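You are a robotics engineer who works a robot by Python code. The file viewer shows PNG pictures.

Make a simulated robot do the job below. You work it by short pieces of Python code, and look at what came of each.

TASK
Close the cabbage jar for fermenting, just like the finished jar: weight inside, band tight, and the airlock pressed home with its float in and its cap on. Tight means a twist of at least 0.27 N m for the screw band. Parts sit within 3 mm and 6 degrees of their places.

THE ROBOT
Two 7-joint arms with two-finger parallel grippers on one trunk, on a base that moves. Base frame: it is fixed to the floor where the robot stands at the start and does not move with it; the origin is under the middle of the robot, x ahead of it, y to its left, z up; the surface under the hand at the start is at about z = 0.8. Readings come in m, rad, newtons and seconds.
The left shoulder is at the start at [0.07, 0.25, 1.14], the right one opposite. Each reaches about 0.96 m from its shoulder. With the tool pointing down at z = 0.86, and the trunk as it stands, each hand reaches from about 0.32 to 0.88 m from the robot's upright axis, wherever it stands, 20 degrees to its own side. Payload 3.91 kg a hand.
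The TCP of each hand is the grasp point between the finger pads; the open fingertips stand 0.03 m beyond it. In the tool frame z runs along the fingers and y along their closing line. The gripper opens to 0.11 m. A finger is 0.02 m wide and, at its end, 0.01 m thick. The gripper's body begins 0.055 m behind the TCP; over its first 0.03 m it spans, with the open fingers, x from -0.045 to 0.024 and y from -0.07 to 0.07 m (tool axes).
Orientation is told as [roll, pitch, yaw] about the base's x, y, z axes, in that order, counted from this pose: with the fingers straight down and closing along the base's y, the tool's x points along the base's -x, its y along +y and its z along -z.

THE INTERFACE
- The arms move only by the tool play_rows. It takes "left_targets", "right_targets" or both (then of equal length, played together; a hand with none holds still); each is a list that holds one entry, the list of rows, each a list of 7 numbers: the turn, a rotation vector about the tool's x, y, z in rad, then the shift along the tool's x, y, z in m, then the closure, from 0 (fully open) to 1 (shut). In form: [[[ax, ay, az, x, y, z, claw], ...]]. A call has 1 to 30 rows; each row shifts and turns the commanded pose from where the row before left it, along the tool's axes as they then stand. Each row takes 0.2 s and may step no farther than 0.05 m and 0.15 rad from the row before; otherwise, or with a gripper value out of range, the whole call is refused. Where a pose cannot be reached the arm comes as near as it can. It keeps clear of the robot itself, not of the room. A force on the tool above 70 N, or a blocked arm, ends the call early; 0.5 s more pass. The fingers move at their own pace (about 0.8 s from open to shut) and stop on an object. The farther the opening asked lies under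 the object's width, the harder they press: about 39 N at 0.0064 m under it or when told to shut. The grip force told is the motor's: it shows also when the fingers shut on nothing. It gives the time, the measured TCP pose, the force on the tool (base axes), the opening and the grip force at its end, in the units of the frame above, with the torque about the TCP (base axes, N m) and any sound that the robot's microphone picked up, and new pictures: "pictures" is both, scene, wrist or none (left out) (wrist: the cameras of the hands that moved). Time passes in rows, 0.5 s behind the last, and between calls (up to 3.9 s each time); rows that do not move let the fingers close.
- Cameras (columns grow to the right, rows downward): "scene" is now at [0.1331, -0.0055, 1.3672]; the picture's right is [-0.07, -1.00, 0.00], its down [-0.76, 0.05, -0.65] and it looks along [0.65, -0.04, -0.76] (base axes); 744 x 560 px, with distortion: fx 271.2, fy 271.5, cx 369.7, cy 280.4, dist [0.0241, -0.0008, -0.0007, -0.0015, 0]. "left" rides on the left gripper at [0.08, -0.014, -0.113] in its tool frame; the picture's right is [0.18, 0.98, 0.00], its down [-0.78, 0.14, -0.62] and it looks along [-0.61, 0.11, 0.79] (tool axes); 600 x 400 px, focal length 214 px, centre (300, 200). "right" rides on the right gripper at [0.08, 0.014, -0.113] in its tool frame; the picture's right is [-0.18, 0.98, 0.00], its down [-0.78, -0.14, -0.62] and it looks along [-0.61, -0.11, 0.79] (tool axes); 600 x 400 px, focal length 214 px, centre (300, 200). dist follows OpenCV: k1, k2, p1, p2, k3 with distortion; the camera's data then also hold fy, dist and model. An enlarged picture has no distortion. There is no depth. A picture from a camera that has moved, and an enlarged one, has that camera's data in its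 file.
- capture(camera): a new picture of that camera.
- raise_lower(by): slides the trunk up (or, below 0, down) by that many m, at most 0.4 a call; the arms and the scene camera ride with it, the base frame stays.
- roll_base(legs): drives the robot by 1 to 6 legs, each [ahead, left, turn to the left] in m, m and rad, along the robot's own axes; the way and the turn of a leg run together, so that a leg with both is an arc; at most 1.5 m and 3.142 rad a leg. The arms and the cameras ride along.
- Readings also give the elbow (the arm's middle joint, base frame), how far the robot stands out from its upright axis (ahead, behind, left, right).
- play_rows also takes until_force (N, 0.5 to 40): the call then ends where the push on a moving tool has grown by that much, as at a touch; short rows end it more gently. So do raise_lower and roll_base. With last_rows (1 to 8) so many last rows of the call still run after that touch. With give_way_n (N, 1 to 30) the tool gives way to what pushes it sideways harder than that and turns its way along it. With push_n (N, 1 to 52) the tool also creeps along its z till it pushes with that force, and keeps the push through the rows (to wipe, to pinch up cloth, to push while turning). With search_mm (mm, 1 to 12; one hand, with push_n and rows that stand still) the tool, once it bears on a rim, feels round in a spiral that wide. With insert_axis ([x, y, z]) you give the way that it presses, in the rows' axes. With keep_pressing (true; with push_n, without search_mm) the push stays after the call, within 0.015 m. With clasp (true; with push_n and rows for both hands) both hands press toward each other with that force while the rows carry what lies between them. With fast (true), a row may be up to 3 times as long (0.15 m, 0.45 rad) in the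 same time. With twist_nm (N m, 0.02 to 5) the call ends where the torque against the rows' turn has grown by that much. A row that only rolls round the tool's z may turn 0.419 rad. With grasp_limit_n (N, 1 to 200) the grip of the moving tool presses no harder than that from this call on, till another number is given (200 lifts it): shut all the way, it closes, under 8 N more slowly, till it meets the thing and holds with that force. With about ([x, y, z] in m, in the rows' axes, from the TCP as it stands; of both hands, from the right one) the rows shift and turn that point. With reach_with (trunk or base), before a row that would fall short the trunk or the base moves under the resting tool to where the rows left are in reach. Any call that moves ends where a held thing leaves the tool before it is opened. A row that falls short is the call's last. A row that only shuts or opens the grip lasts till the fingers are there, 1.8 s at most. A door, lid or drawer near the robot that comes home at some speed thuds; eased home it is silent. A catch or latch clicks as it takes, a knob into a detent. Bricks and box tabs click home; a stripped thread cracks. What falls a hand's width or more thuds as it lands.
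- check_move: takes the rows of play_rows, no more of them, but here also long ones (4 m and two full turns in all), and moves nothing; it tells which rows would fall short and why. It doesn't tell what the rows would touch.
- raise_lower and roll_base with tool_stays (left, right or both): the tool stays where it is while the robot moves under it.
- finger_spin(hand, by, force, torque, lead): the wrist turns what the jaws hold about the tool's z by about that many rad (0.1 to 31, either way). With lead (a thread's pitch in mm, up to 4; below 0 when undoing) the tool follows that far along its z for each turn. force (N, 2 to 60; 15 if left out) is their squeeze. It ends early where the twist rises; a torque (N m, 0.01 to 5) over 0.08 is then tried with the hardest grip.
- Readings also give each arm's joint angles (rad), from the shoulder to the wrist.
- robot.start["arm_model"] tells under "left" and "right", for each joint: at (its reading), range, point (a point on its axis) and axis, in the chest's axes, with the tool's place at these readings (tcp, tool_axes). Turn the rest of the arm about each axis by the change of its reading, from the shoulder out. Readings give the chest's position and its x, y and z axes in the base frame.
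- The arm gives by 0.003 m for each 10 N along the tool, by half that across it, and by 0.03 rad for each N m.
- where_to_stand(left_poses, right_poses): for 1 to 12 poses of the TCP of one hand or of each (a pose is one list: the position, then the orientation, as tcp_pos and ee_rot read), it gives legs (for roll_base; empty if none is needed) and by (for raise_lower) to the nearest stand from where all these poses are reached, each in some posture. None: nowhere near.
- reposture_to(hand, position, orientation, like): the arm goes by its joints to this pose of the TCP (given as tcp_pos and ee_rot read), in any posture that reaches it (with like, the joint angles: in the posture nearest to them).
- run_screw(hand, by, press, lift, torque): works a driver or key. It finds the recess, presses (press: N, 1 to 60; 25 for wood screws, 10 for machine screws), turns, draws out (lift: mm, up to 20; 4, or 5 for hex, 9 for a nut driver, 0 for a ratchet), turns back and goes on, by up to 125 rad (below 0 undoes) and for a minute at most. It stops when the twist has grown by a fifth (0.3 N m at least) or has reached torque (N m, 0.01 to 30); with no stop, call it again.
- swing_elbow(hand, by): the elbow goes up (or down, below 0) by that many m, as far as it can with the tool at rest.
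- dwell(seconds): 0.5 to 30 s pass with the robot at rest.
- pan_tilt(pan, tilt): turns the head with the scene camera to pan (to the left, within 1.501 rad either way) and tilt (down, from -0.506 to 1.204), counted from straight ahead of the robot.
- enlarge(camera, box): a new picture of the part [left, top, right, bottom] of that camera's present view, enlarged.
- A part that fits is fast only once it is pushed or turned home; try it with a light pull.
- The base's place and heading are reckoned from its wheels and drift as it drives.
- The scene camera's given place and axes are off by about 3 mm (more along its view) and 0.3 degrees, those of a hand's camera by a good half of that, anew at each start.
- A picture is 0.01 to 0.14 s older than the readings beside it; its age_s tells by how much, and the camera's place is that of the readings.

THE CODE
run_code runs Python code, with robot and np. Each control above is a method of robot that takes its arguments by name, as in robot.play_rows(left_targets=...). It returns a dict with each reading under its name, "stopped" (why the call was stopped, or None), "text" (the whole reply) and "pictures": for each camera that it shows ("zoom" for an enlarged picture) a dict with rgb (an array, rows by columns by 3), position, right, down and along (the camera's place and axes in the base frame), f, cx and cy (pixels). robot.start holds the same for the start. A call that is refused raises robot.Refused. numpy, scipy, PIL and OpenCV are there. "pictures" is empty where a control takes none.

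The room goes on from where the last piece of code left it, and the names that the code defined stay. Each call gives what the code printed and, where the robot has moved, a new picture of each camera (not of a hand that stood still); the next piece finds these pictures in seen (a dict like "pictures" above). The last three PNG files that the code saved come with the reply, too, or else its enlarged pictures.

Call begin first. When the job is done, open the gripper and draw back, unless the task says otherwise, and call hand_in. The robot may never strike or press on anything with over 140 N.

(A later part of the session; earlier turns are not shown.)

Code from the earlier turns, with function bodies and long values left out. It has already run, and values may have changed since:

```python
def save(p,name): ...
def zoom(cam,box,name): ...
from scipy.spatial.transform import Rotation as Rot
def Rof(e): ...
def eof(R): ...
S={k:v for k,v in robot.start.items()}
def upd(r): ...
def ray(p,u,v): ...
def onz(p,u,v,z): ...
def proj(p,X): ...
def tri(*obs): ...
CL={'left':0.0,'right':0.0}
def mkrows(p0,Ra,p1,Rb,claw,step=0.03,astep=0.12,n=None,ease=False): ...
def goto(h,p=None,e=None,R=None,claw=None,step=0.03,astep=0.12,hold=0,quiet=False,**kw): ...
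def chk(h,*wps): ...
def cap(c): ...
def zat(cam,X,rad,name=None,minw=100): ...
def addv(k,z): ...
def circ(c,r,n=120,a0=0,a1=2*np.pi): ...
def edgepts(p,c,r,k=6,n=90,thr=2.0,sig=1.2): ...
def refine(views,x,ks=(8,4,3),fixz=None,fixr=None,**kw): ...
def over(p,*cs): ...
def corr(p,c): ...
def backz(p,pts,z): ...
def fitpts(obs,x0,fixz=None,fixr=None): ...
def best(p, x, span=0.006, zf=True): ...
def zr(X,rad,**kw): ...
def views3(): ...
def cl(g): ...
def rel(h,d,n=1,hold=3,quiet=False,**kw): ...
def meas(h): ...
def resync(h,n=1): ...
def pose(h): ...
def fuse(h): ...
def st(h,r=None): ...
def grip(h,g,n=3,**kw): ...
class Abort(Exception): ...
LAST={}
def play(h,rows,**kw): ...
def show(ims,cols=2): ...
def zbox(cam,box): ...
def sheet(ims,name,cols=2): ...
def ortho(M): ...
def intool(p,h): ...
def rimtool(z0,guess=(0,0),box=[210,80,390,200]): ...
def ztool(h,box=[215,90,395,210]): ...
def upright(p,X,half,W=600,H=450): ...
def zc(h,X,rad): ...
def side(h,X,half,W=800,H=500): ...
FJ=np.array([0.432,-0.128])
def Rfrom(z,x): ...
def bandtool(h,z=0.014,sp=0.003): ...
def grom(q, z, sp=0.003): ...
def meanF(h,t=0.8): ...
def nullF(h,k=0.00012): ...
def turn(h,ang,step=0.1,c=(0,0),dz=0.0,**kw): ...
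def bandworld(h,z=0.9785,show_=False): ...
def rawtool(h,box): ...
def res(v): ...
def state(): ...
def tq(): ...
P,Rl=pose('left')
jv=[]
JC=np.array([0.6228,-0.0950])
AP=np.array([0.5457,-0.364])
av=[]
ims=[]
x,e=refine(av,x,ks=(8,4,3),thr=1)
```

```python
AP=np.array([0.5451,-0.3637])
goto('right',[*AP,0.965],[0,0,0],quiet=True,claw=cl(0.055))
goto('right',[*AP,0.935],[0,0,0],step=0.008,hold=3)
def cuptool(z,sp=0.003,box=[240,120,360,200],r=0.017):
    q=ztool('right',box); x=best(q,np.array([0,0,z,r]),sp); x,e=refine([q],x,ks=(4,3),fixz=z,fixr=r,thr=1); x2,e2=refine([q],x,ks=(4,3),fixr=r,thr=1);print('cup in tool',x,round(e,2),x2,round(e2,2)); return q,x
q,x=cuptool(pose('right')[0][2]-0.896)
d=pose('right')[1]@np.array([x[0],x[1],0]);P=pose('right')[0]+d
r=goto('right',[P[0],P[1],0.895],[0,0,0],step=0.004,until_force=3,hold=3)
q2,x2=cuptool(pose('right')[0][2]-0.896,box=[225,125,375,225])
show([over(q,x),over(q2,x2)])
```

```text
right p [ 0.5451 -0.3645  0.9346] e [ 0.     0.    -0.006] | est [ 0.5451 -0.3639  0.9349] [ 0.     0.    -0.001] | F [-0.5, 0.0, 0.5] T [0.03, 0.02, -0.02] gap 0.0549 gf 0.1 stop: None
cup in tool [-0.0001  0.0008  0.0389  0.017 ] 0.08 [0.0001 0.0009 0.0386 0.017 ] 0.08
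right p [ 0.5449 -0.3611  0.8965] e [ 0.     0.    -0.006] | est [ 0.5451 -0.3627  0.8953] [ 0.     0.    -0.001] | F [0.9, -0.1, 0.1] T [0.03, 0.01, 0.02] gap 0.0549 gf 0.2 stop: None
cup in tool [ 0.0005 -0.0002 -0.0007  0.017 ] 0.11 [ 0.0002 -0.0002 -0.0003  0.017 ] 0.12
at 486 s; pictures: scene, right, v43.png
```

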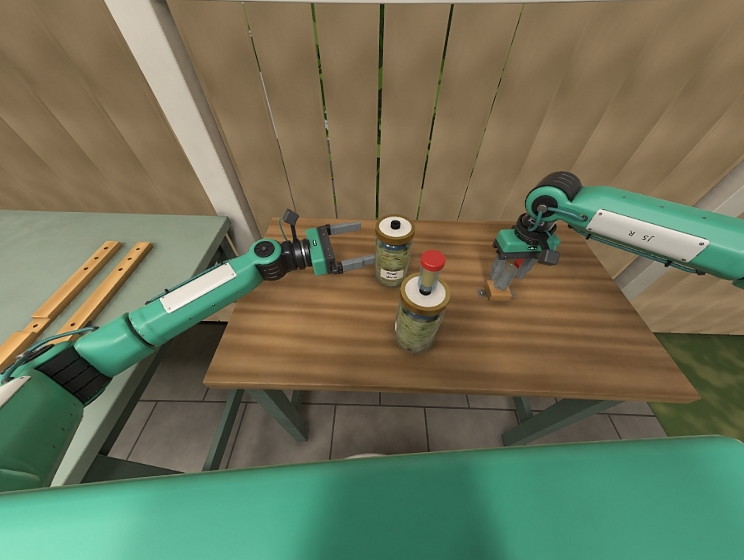

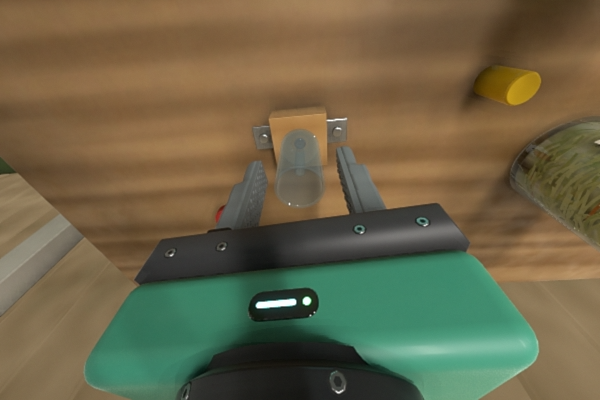

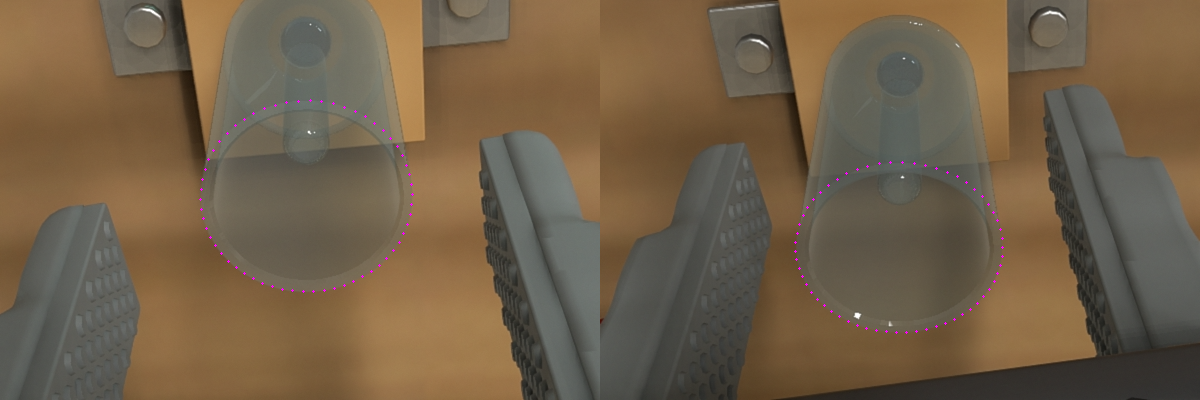

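```python
rel('right',[0,0,-0.004],n=2,hold=2,quiet=True)
grip('right',0.039,n=2)
grip('right',0.0,n=5,grasp_limit_n=30)
print(meanF('right'))
q,x=cuptool(-0.0045,box=[225,125,375,225])
r=rel('right',[0,0,0.035],n=14,hold=3,until_force=10)
q2,x2=cuptool(-0.0045,box=[225,125,375,225])
show([over(q,x),over(q2,x2),side('scene',[*AP,0.87],0.05,W=600,H=600)],3)
```

```text
right p [ 0.5461 -0.3656  0.8912] e [ 0.002  0.001 -0.006] | est [ 0.5453 -0.3632  0.8913] [ 0.     0.    -0.002] | F [-0.1, -0.9, 0.5] T [0.03, 0.0, -0.04] gap 0.0388 gf 0.1 stop: None
right p [ 0.5461 -0.365   0.8913] e [ 0.001 -0.003 -0.004] | est [ 0.5455 -0.3636  0.8913] [ 0.    -0.    -0.002] | F [0.0, 0.7, 1.2] T [-0.01, 0.0, 0.01] gap 0.0331 gf 27.0 stop: None
[ 0.06 -0.07  0.49]
cup in tool [ 0.0004 -0.     -0.0045  0.017 ] 0.16 [ 0.0004 -0.0001 -0.0045  0.017 ] 0.18
right p [ 0.546  -0.3635  0.9262] e [ 0.003 -0.003 -0.004] | est [ 0.5456 -0.3636  0.9263] [ 0.001 -0.001 -0.002] | F [-0.3, -0.2, 0.5] T [-0.03, -0.02, -0.01] gap 0.0331 gf 27.1 stop: None
   meanF [-0.21, -0.05, -0.24]
cup in tool [ 0.0004 -0.     -0.0045  0.017 ] 0.16 [ 0.0003 -0.0001 -0.0044  0.017 ] 0.17
at 494 s; pictures: scene, right, v44.png
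```

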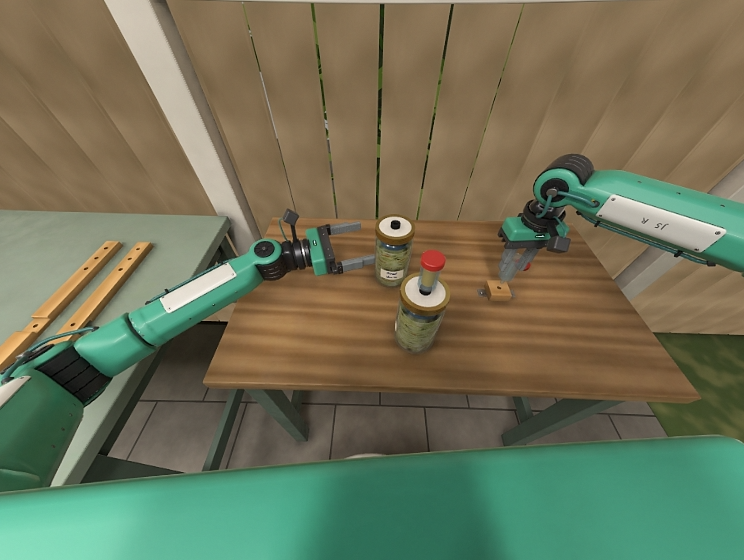

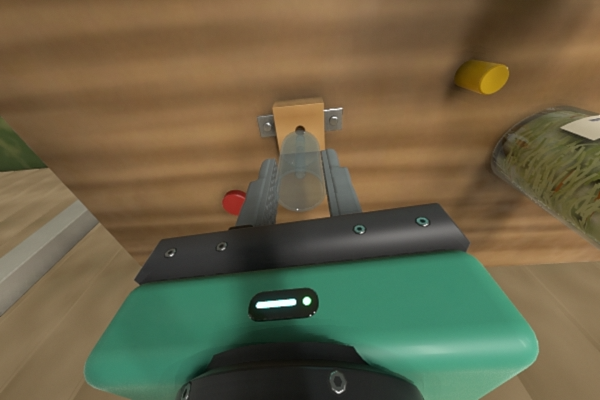

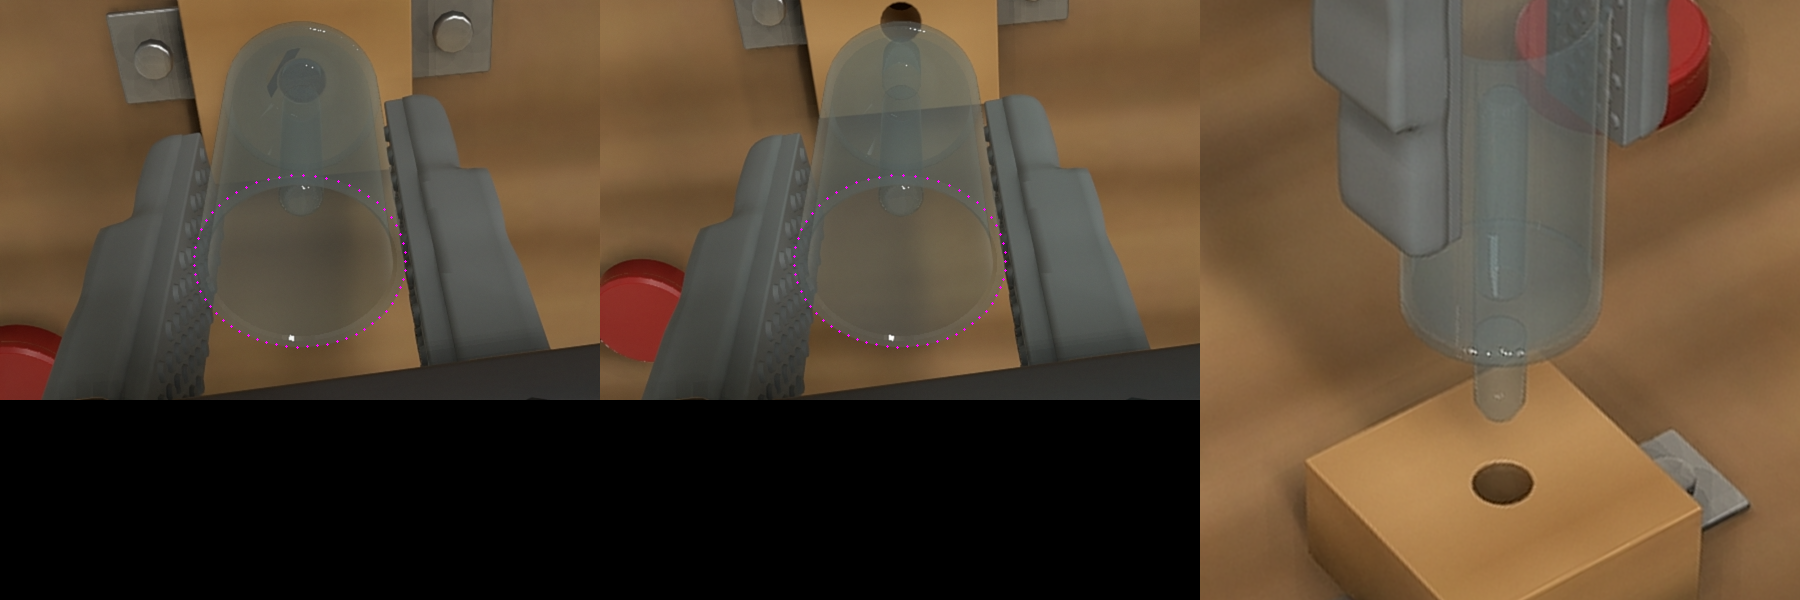

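```python
goto('right',[0.56,-0.35,1.10],[0,0,0],step=0.015,quiet=True)
goto('right',[*JC,1.10],[0,0,0],step=0.015,hold=2)
goto('right',[*JC,1.080],[0,0,0],step=0.005,hold=3)
a=side('left',[*JC,0.99],0.03,W=700,H=600);b=side('scene',[*JC,0.99],0.03,W=700,H=600)
show([a,b])
```

```text
right p [ 0.622  -0.0954  1.1012] e [-0.001 -0.002  0.   ] | est [ 0.6226 -0.0951  1.1002] [-0. -0. -0.] | F [-0.1, -0.2, 0.9] T [-0.04, 0.03, -0.01] gap 0.0331 gf 26.3 stop: None
right p [ 0.6238 -0.0948  1.0815] e [-0.001 -0.001  0.   ] | est [ 0.623  -0.095   1.0803] [-0. -0. -0.] | F [0.7, 0.6, -0.4] T [0.01, -0.01, -0.01] gap 0.0331 gf 26.9 stop: None
at 503 s; pictures: scene, right, left, v45.png
```

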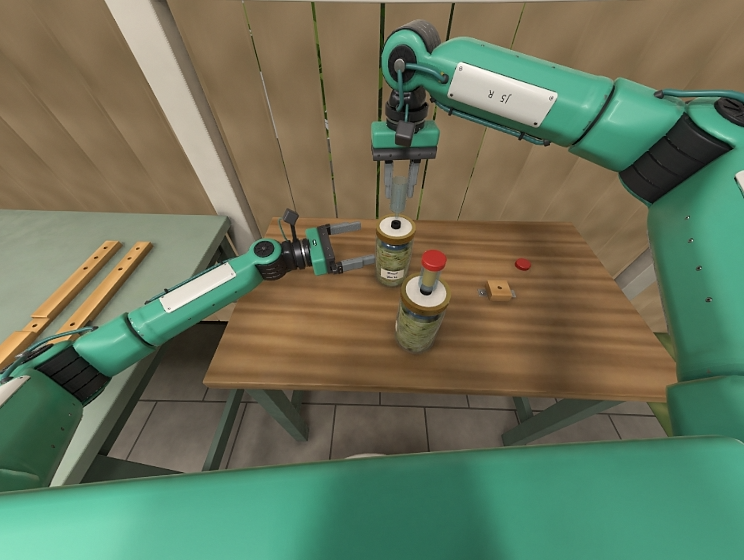

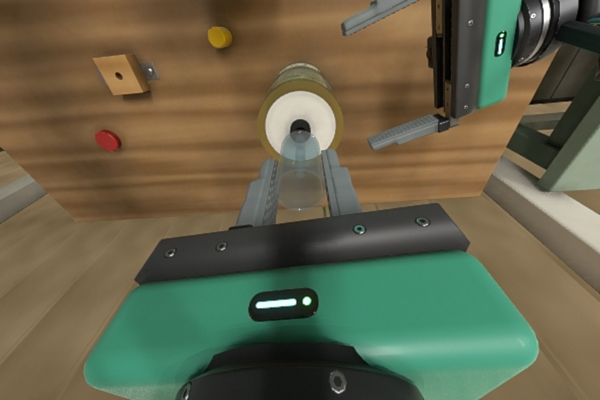

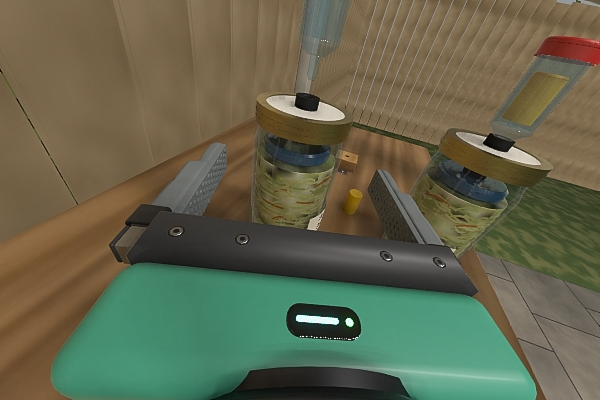

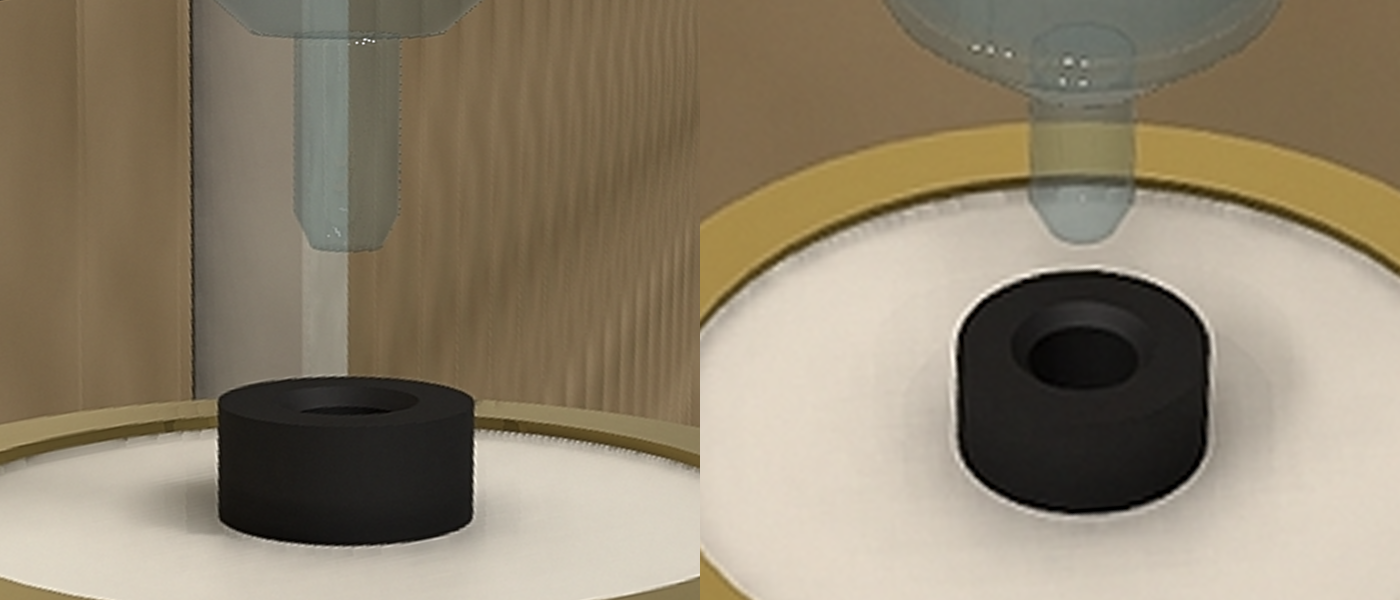

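```python
rel('right',[0,0,-0.010],n=4,hold=2)
a0=side('left',[*JC,0.99],0.03,W=600,H=500)
r=rel('right',[0,0,-0.024],n=24,hold=0,until_force=5)
print(meanF('right'))
a=side('left',[*JC,0.99],0.03,W=600,H=500);b=side('scene',[*JC,0.99],0.03,W=600,H=500)
show([a0,a,b],3)
```

```text
right p [ 0.6242 -0.0955  1.0711] e [-0.001 -0.001  0.   ] | est [ 0.6232 -0.0951  1.0705] [-0. -0. -0.] | F [-0.2, -0.1, 0.2] T [-0.02, 0.03, -0.01] gap 0.0331 gf 26.5 stop: None
   meanF [0.36, -0.39, -0.02]
['heard: snap']
right p [ 0.6239 -0.094   1.0511] e [-0.001 -0.001  0.   ] | est [ 0.6232 -0.0951  1.0511] [-0. -0. -0.] | F [0.4, 0.3, 1.1] T [0.02, 0.01, -0.01] gap 0.0331 gf 26.3 stop: stopped in row 24 (right hand): the force on the tool changed by as much as was asked; the commanded pose now lies on the row's line, as far along as the tool got
[-0.09 -0.18 -0.18]
at 510 s; pictures: scene, right, v46.png
```

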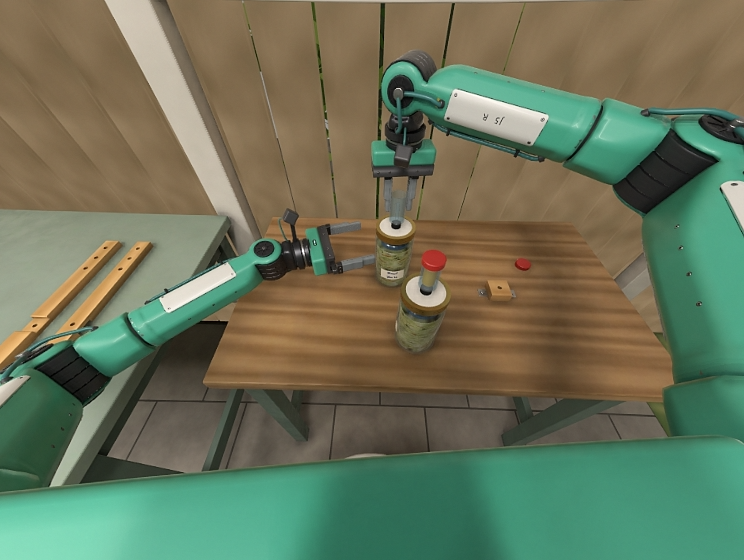

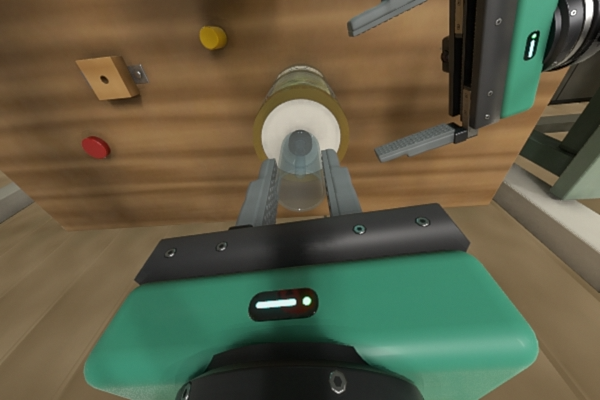

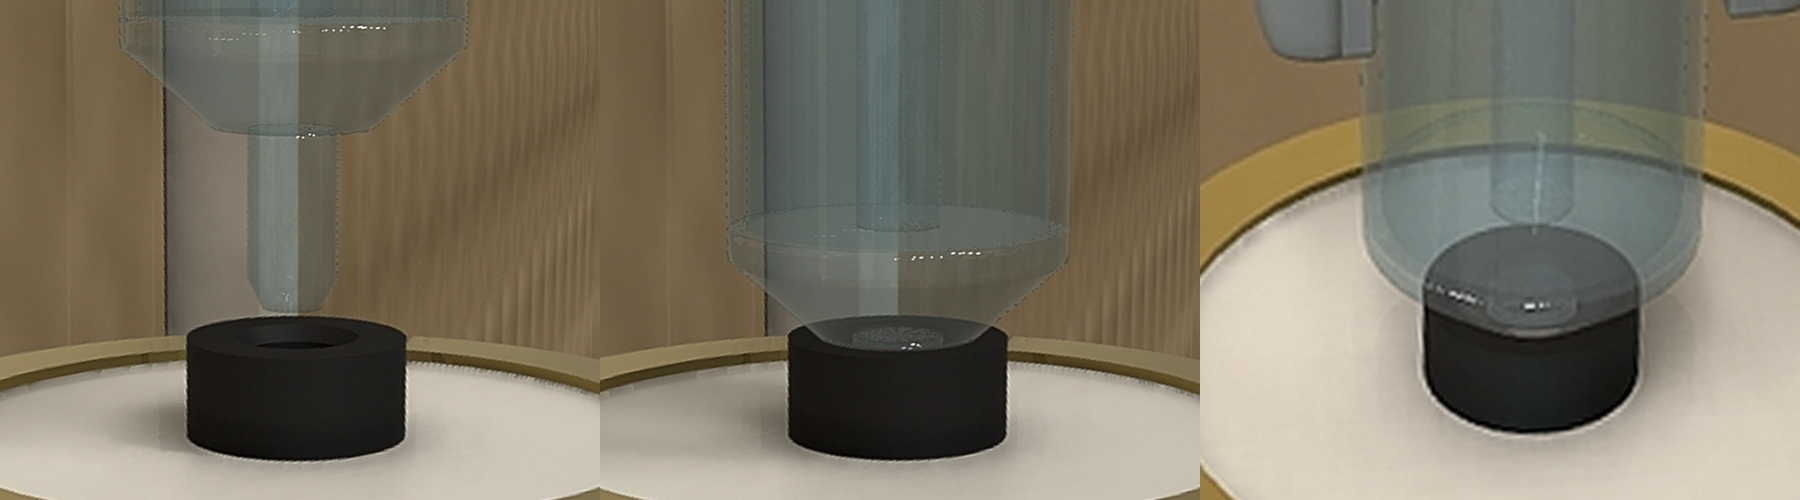

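```python
r=rel('right',[0,0,-0.007],n=14,hold=0,until_force=15)
print(meanF('right'),S['right_tcp_pos'])
a=side('left',[*JC,0.99],0.03,W=600,H=500)
for i in range(8):
    F=meanF('right',0.6)
    if F[2]<-2.2: break
    rel('right',[0,0,0.0005 if F[2]<3 else 0.001],hold=1,quiet=True)
print('pull',F,S['right_tcp_pos'],i)
b=side('left',[*JC,0.99],0.03,W=600,H=500)
rel('right',[0,0,-0.0012],hold=4)
c=side('left',[*FJ,0.99],0.03,W=600,H=500)
show([a,b,c],3)
```

```text
right p [ 0.6237 -0.0948  1.0504] e [-0.001 -0.002  0.   ] | est [ 0.6232 -0.0951  1.0504] [-0. -0. -0.] | F [1.1, 0.6, -0.6] T [-0.01, 0.01, 0.0] gap 0.0331 gf 26.3 stop: stopped in row 14 (right hand): the force on the tool changed by as much as was asked; the commanded pose now lies on the row's line, as far along as the tool got
[ 0.02 -0.05 -0.33] [0.6238, -0.0949, 1.0504]
pull [ 0.73  0.1  -2.66] [0.6232, -0.0947, 1.0506] 1
right p [ 0.6232 -0.0953  1.0503] e [-0.001 -0.001  0.   ] | est [ 0.6232 -0.095   1.0498] [-0. -0. -0.] | F [-0.4, -0.1, 2.0] T [0.01, 0.05, -0.03] gap 0.0331 gf 26.7 stop: None
   meanF [-0.17, 0.04, 1.31]
at 518 s; pictures: scene, v47.png
```

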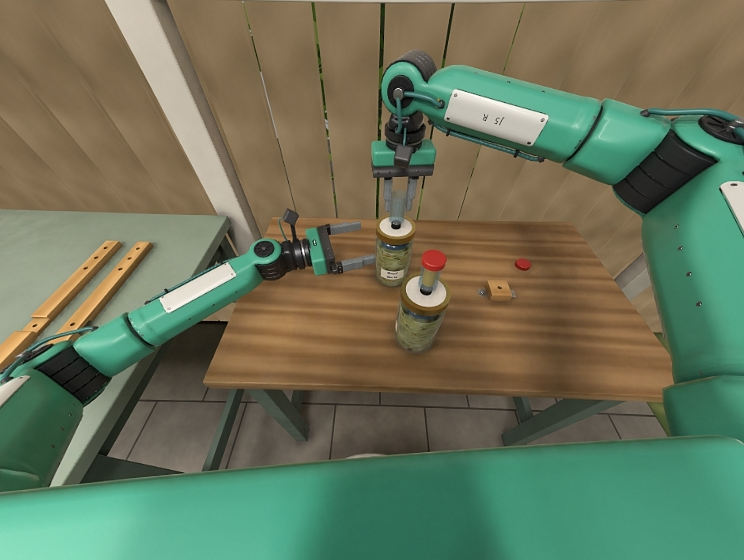

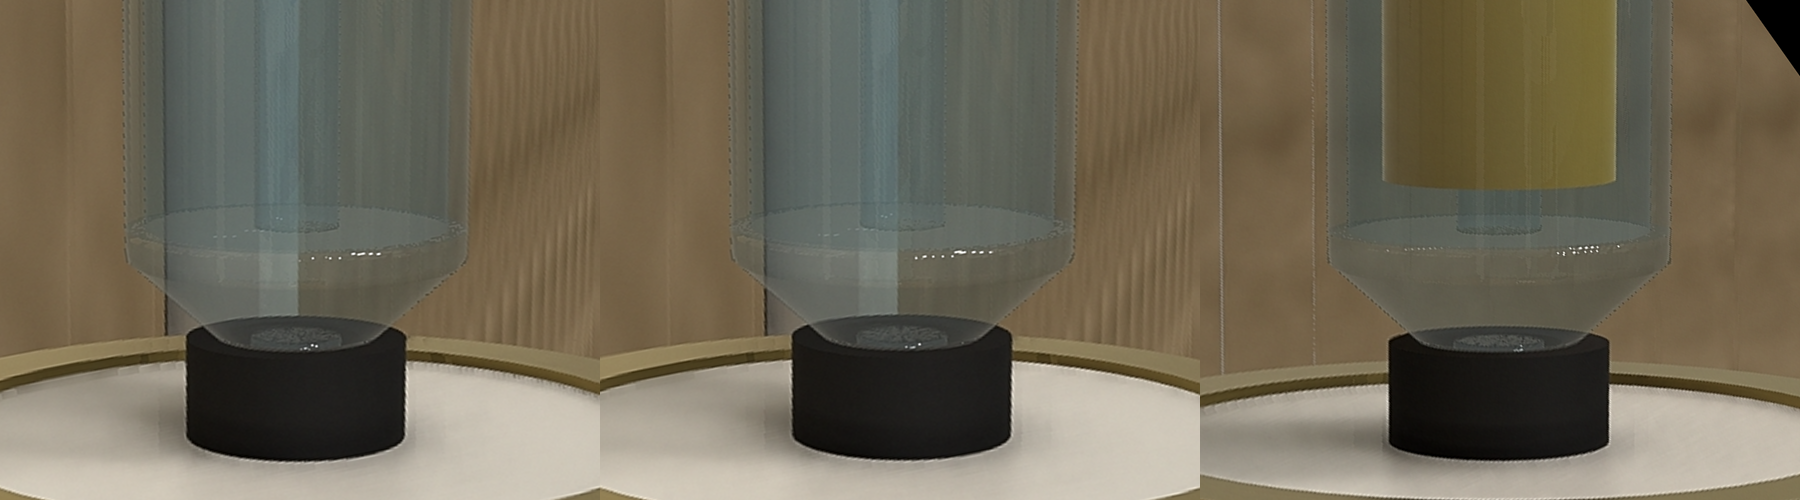

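```python
rel('right',[0,0,0.0004],hold=1,quiet=True)
grip('right',0.034,n=2);grip('right',0.06,n=2)
P=pose('right')[0]
goto('right',[P[0],P[1],1.125],step=0.008,hold=2)
cv=[zr([*JC,1.04],0.035)]
FP=np.array([0.535,-0.19]);fv=[];fj=[]
for pos,yaw in (([0.56,-0.21,1.125],0.6),([0.55,-0.19,1.125],-1.2),([0.54,-0.18,1.125],-2.6)):
    goto('right',pos,[0,0,yaw],hold=3,quiet=True)
    fv.append(zr([*FP,0.83],0.02));fj.append(zr([*FJ,1.0],0.06))
show(fv+fj,3)
```

```text
right p [ 0.6228 -0.0953  1.0496] e [-0.003 -0.002  0.002] | est [ 0.6231 -0.0951  1.0501] [-0.001 -0.001  0.   ] | F [0.4, -0.9, 0.8] T [0.0, 0.01, -0.02] gap 0.0346 gf 0.1 stop: None
right p [ 0.6216 -0.0949  1.0505] e [-0.003 -0.001  0.002] | est [ 0.6228 -0.095   1.0501] [-0.001 -0.001  0.001] | F [-0.5, 0.7, 0.0] T [0.01, 0.01, 0.0] gap 0.0604 gf 0.1 stop: None
right p [ 0.621  -0.0954  1.1248] e [-0.003 -0.001  0.002] | est [ 0.6225 -0.0951  1.125 ] [-0.001 -0.001  0.001] | F [0.1, -0.1, -0.1] T [0.01, -0.03, 0.01] gap 0.0604 gf 0.0 stop: None
at 532 s; pictures: scene, right, v48.png
```

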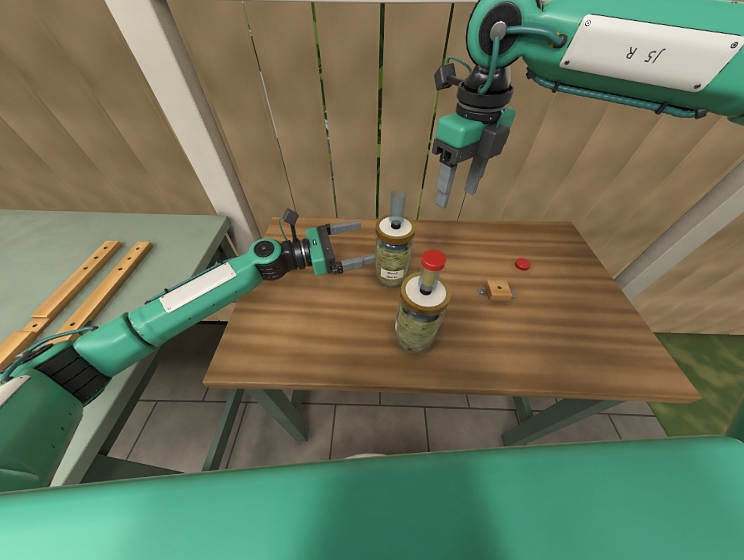

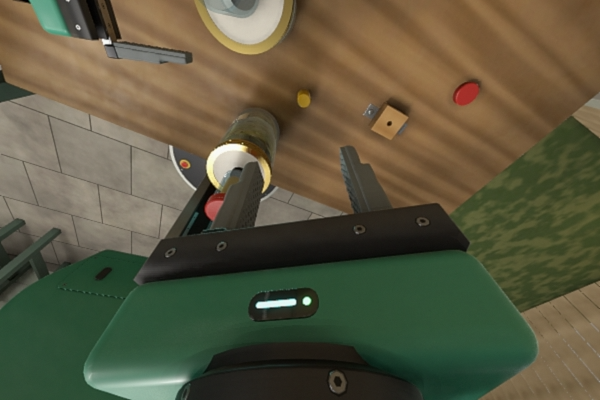

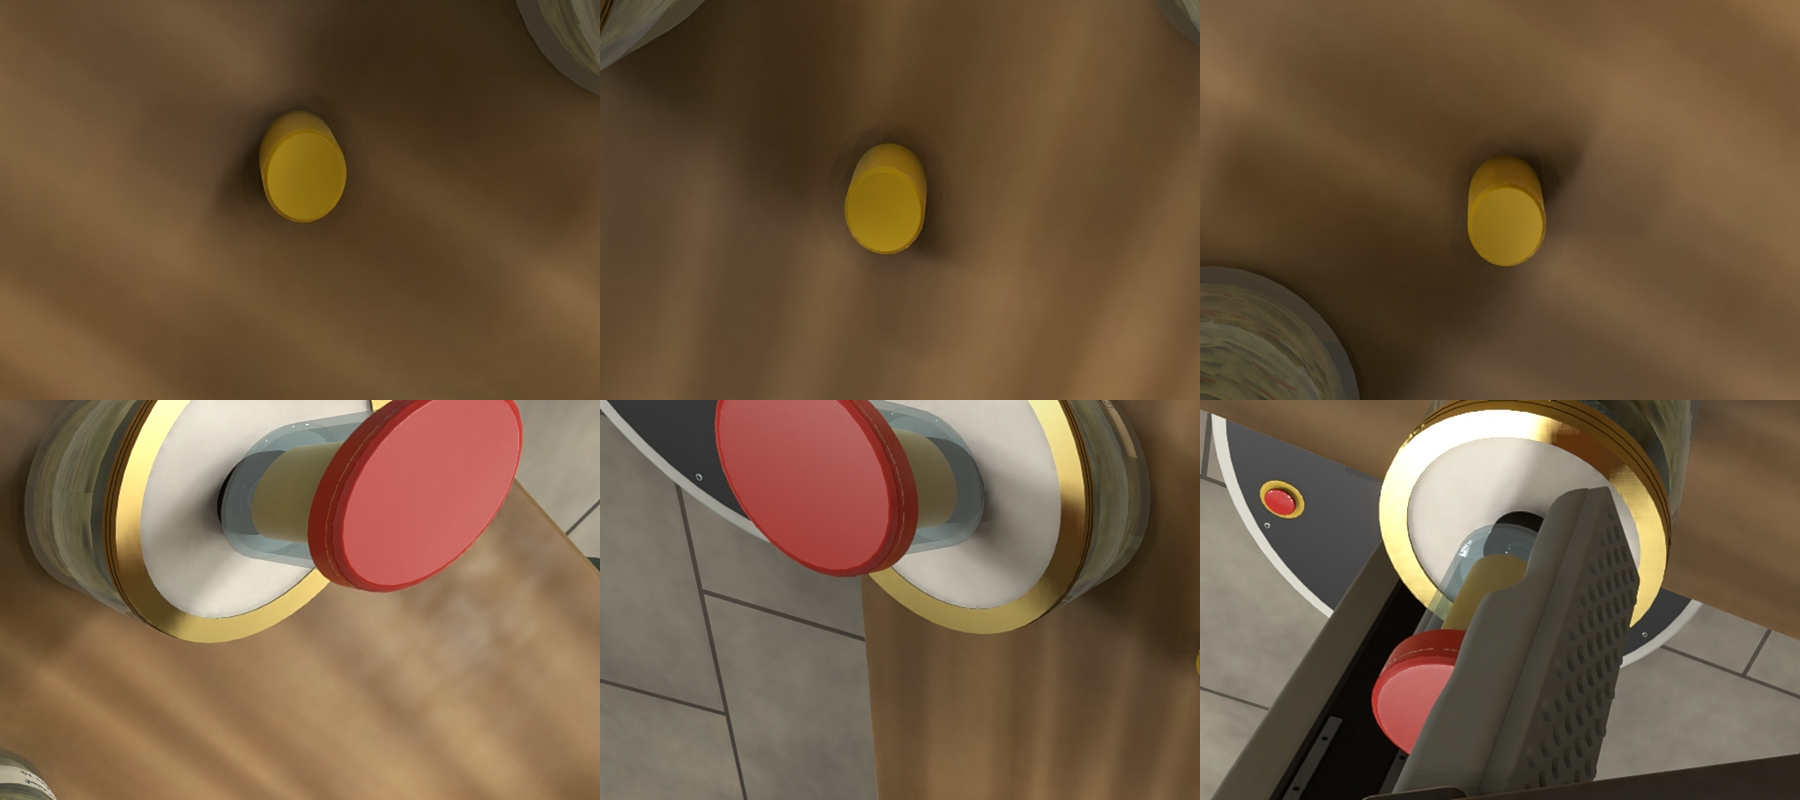

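```python
print(tri((fv[0],306,176),(fv[1],284,210),(fv[2],307,226)))
ft,e=fitpts([(fv[0],[(265,180),(347,172),(302,223)]),(fv[1],[(244,210),(324,210),(285,254)]),(fv[2],[(268,225),(346,228),(306,266)])],[*FP,0.837,0.0115],fixz=0.8365);print(ft,e)
fb,e=fitpts([(fj[0],[(116,120),(210,243),(150,10)]),(fj[1],[(484,100),(385,234)]),(fj[2],[(179,110),(300,10),(465,130)])],[*FJ,0.973,0.0453],fixz=0.973,fixr=0.0453);print(fb,e)
FJ=fb[:2];FP=ft[:2]
def handpts(gap=0.04):
    P=[]
    for x in (-0.045,-0.01,0.028):
        for y in np.linspace(-0.082,0.082,13):
            for z in (-0.055,-0.085,-0.12): P.append((x,y,z))
    for a in np.linspace(0,2*np.pi,12,endpoint=False):
        for z in (-0.12,-0.15,-0.19,-0.23): P.append((0.05*np.cos(a),0.05*np.sin(a),z))
    for x in (0.06,0.11):
        for y in (-0.01,0.04):
            for z in (-0.09,-0.145): P.append((x,y,z))
    for sx in (-0.012,0.012):
        for sy in (-1,1):
            for z in (0.03,0,-0.05): P.append((sx,sy*(gap/2+0.018),z))
    return np.array(P)
HP=handpts()
def clear(p,R):
    X=HP@R.T+p;out=[]
    for c in (JC,FJ):
        dr=np.hypot(X[:,0]-c[0],X[:,1]-c[1]);m=[]
        for r,zt in ((0.047,0.983),(0.02,1.062)):
            m.append(np.min(np.hypot(np.maximum(dr-r,0),np.maximum(X[:,2]-zt,0))+np.where((dr<r)&(X[:,2]<zt),dr-r,0)))
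        out.append(min(m))
    return out
for tilt in (0,0.2,0.35,0.5):
    o=[]
    for yaw in np.arange(-3.1,3.15,0.1):
        for sg in (1,-1):
            R=Rof([0,0,yaw])@Rot.from_rotvec([0,sg*tilt,0]).as_matrix()
            p=np.array([*FP,0.832])-R[:,2]*0.025
            c=np.min([clear(p+[0,0,dz],R) for dz in (0,0.05,0.1)],0);o.append((min(c),yaw,sg,*c))
    o.sort(reverse=True);print(tilt);print(np.array(o[:5]))
```

```text
(array([ 0.5295, -0.1929,  0.8397]), [0.0009, 0.0007, 0.0008])
[ 0.5297 -0.1932  0.8365  0.0118] 0.8015961643752482
[ 0.4343 -0.1272  0.973   0.0453] 0.5214154521075475
0
[[ 0.0108  3.      1.      0.0108  0.0118]
 [ 0.0108  3.     -1.      0.0108  0.0118]
 [ 0.0077  2.4     1.      0.0077  0.0199]
 [ 0.0077  2.4    -1.      0.0077  0.0199]
 [ 0.0068 -1.3     1.      0.0068  0.0145]]
0.2
[[ 0.0215 -1.4     1.      0.0215  0.0228]
 [ 0.0174 -1.3     1.      0.0204  0.0174]
 [ 0.0131 -1.5     1.      0.0131  0.0147]
 [ 0.0091 -1.2     1.      0.0144  0.0091]
 [ 0.0087  1.8    -1.      0.0087  0.011 ]]
0.35
[[ 0.0235 -1.4     1.      0.0235  0.0278]
 [ 0.022  -1.3     1.      0.0292  0.022 ]
 [ 0.0202  1.8    -1.      0.0202  0.0243]
 [ 0.0188 -1.5     1.      0.0188  0.0273]
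 [ 0.0167 -1.2     1.      0.0245  0.0167]]
0.5
[[ 0.0332 -1.3     1.      0.0342  0.0332]
 [ 0.0327  1.8    -1.      0.0327  0.0363]
 [ 0.0322 -1.4     1.      0.0322  0.0348]
 [ 0.0311 -1.5     1.      0.0311  0.0325]
 [ 0.0308 -1.6     1.      0.031   0.0308]]
at 532 s; pictures: none, as the robot has not moved
```

```python
RF=Rof([0,0,-1.37])@Rot.from_rotvec([0,0.32,0]).as_matrix();zf=RF[:,2];print(zf,eof(RF))
ZF=0.838
pg=np.array([*FP,ZF-0.009])-zf*0.030
print(pg,[np.round(clear(pg-zf*s,RF),3) for s in (0,0.03,0.06,0.1,0.15,0.2,0.25)])
chk('right',(pg-zf*0.27,RF),(pg,RF))
goto('right',[0.53,-0.27,1.125],[0,0,-2.0],quiet=True,claw=cl(0.042))
goto('right',pg-zf*0.26,R=RF,hold=2)
goto('right',pg-zf*0.12,R=RF,step=0.015,hold=2);print(S['right_elbow'])
goto('right',pg-zf*0.045,R=RF,step=0.005,hold=3,until_force=3);print(S['right_elbow'])
a=zr([*FP,0.83],0.02)
x=best(a,np.array([*FP,ZF-0.001,0.0115]),0.003); x,e=refine([a],x,ks=(4,3),fixz=ZF-0.001);print(x,e)
show([over(a,x),zat('left',[0.53,-0.17,0.92],0.13)])
```

```text
[-0.0627  0.3082 -0.9492] [ 0.    0.32 -1.37]
[ 0.5316 -0.2025  0.8575] [array([0.025, 0.025]), array([0.035, 0.036]), array([0.054, 0.054]), array([0.063, 0.065]), array([0.088, 0.08 ]), array([0.109, 0.103]), array([0.142, 0.137])]
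every row is in reach
right p [ 0.5477 -0.282   1.1036] e [ 0.     0.321 -1.368] | est [ 0.5479 -0.2825  1.1041] [-0.    0.32 -1.37] | F [0.6, -0.1, -0.1] T [0.01, 0.01, 0.01] gap 0.0426 gf 0.1 stop: None
right p [ 0.5391 -0.2382  0.9729] e [ 0.     0.322 -1.37 ] | est [ 0.5391 -0.2392  0.9717] [ 0.    0.32 -1.37] | F [-0.2, 0.5, -0.1] T [-0.01, 0.02, 0.01] gap 0.0426 gf 0.1 stop: None
[0.3027, -0.5735, 1.1581]
right p [ 0.5349 -0.2164  0.9014] e [ 0.     0.322 -1.37 ] | est [ 0.5345 -0.2164  0.9004] [ 0.    0.32 -1.37] | F [0.0, 0.3, -0.4] T [0.01, -0.03, -0.03] gap 0.0426 gf 0.1 stop: None
[0.3138, -0.5649, 1.1296]
[ 0.53   -0.1925  0.837   0.0115] 0.11015868799311802
at 542 s; pictures: scene, right, v49.png
```

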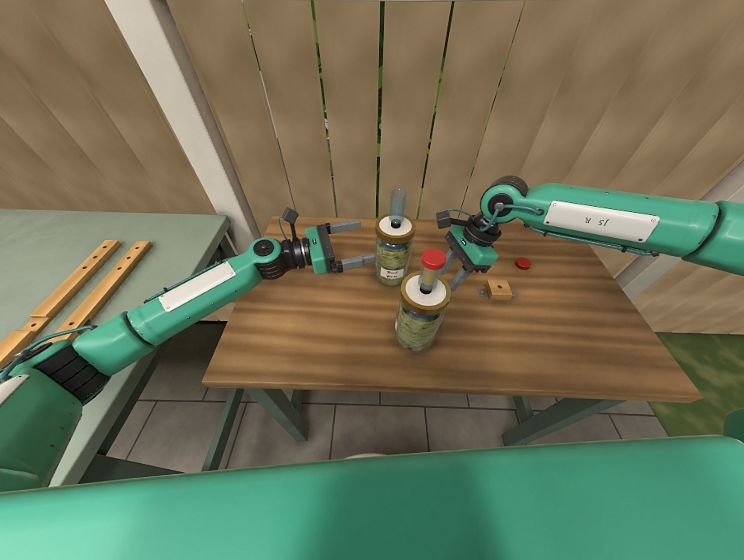

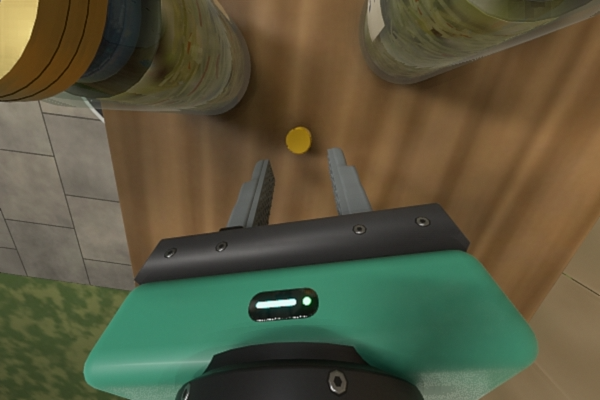

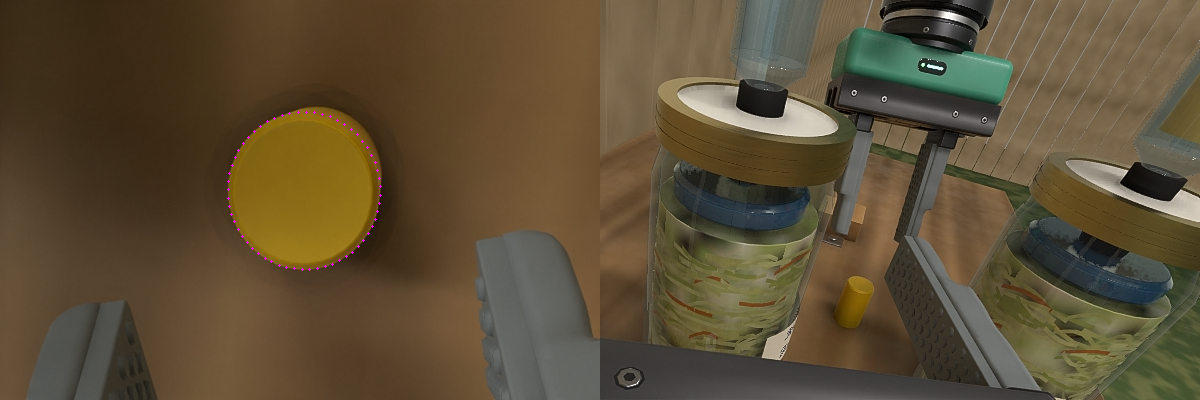

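```python
def inest(p,h):
    q=intool(p,h);P,R=pose(h);o=dict(q);o['position']=P+R@q['position']
    for k in('right','down','along'): o[k]=R@q[k]
    return o
def ze(h,X,rad): return inest(zat(h,X,rad),h)
def floatest(z=ZF-0.001,c=None):
    c=FP if c is None else c
    a=ze('right',[*c,z],0.02);x=best(a,np.array([*c,z,0.0115]),0.003); x,e=refine([a],x,ks=(4,3),fixz=z,fixr=0.0115);x2,e2=refine([a],x,ks=(4,3),fixr=0.0115);print('float',x,round(e,2),x2);return a,x
a,x=floatest()
pg=np.array([x[0],x[1],ZF-0.009])-zf*0.030
goto('right',pg-zf*0.016,R=RF,step=0.004,hold=3,until_force=3)
a,x=floatest()
pg=np.array([x[0],x[1],ZF-0.009])-zf*0.030
goto('right',pg,R=RF,step=0.003,hold=3,until_force=3)
b,x2=floatest()
show([over(a,x),over(b,x2),side('left',[*FP,0.835],0.04,W=600,H=400)],3)
```

```text
float [ 0.5287 -0.1918  0.837   0.0115] 0.13 [ 0.5286 -0.1919  0.8363  0.0115]
right p [ 0.5325 -0.2064  0.872 ] e [ 0.     0.322 -1.37 ] | est [ 0.5317 -0.206   0.8725] [ 0.    0.32 -1.37] | F [0.3, -0.8, -0.8] T [0.0, 0.01, -0.03] gap 0.0426 gf 0.1 stop: None
float [ 0.5293 -0.1922  0.837   0.0115] 0.1 [ 0.5293 -0.1923  0.8365  0.0115]
right p [ 0.5329 -0.2019  0.8573] e [ 0.     0.322 -1.37 ] | est [ 0.5316 -0.2015  0.8574] [ 0.    0.32 -1.37] | F [0.1, -0.1, 0.9] T [0.02, 0.01, 0.01] gap 0.0426 gf 0.2 stop: None
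float [ 0.5285 -0.1919  0.837   0.0115] 0.12 [ 0.5285 -0.1922  0.8359  0.0115]
at 547 s; pictures: scene, right, v50.png
```

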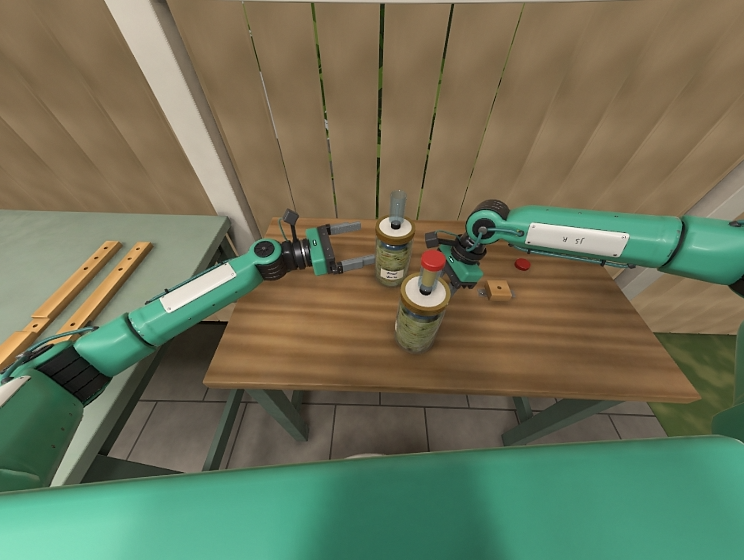

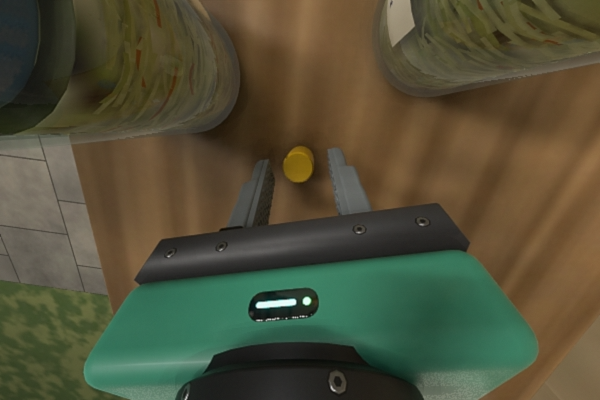

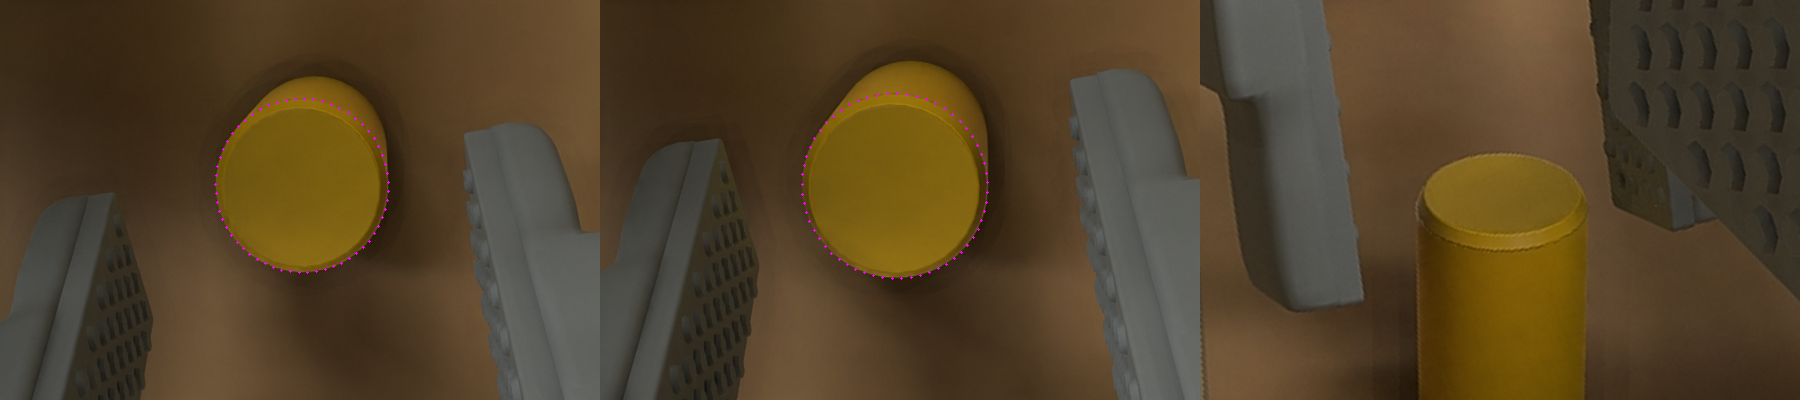

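```python
rel('right',[-0.0007,0,-0.0012],hold=2,quiet=True)
grip('right',0.030,n=2)
grip('right',0.0,n=6,grasp_limit_n=6)
grip('right',0.0,n=3,grasp_limit_n=28)
a=zbox('right',[250,125,350,192])
rel('right',[0,0,0.004],n=2,hold=3)
for d in ([0.003,-0.003,0.001],[-0.003,0,0],[0,0.003,0]): rel('right',d,n=1,hold=0,quiet=True)
upd(robot.dwell(seconds=2));st('right')
b=zbox('right',[250,125,350,192])
show([a,b,side('left',[*FP,0.825],0.045,W=600,H=500)],3)
```

```text
right p [ 0.5317 -0.202   0.8556] e [-0.002  0.322 -1.37 ] | est [ 0.531  -0.2016  0.8561] [ 0.     0.321 -1.37 ] | F [0.5, 0.0, 0.2] T [0.03, -0.03, 0.0] gap 0.0294 gf 0.1 stop: None
right p [ 0.5316 -0.202   0.8557] e [ 0.     0.324 -1.37 ] | est [ 0.531  -0.2016  0.8561] [ 0.     0.321 -1.37 ] | F [0.6, -0.1, -0.2] T [0.0, 0.01, 0.0] gap 0.0224 gf 7.3 stop: None
right p [ 0.5316 -0.2013  0.8558] e [-0.002  0.324 -1.37 ] | est [ 0.5311 -0.2015  0.8561] [-0.     0.321 -1.37 ] | F [0.3, 0.2, -0.2] T [0.01, -0.03, 0.01] gap 0.0221 gf 21.4 stop: None
right p [ 0.5306 -0.2007  0.8596] e [-0.002  0.324 -1.37 ] | est [ 0.531  -0.2014  0.86  ] [-0.001  0.321 -1.37 ] | F [0.1, 0.3, -0.6] T [0.02, 0.0, -0.01] gap 0.0221 gf 21.5 stop: None
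   meanF [0.4, 0.12, 0.33]
right p [ 0.5309 -0.2023  0.8621] e [-0.002  0.324 -1.37 ] | est [ 0.5309 -0.2013  0.8614] [-0.001  0.322 -1.37 ] | F [0.7, 0.7, -0.1] T [-0.01, 0.03, -0.04] gap 0.0221 gf 21.8 stop: None
at 555 s; pictures: scene, right, v51.png
```

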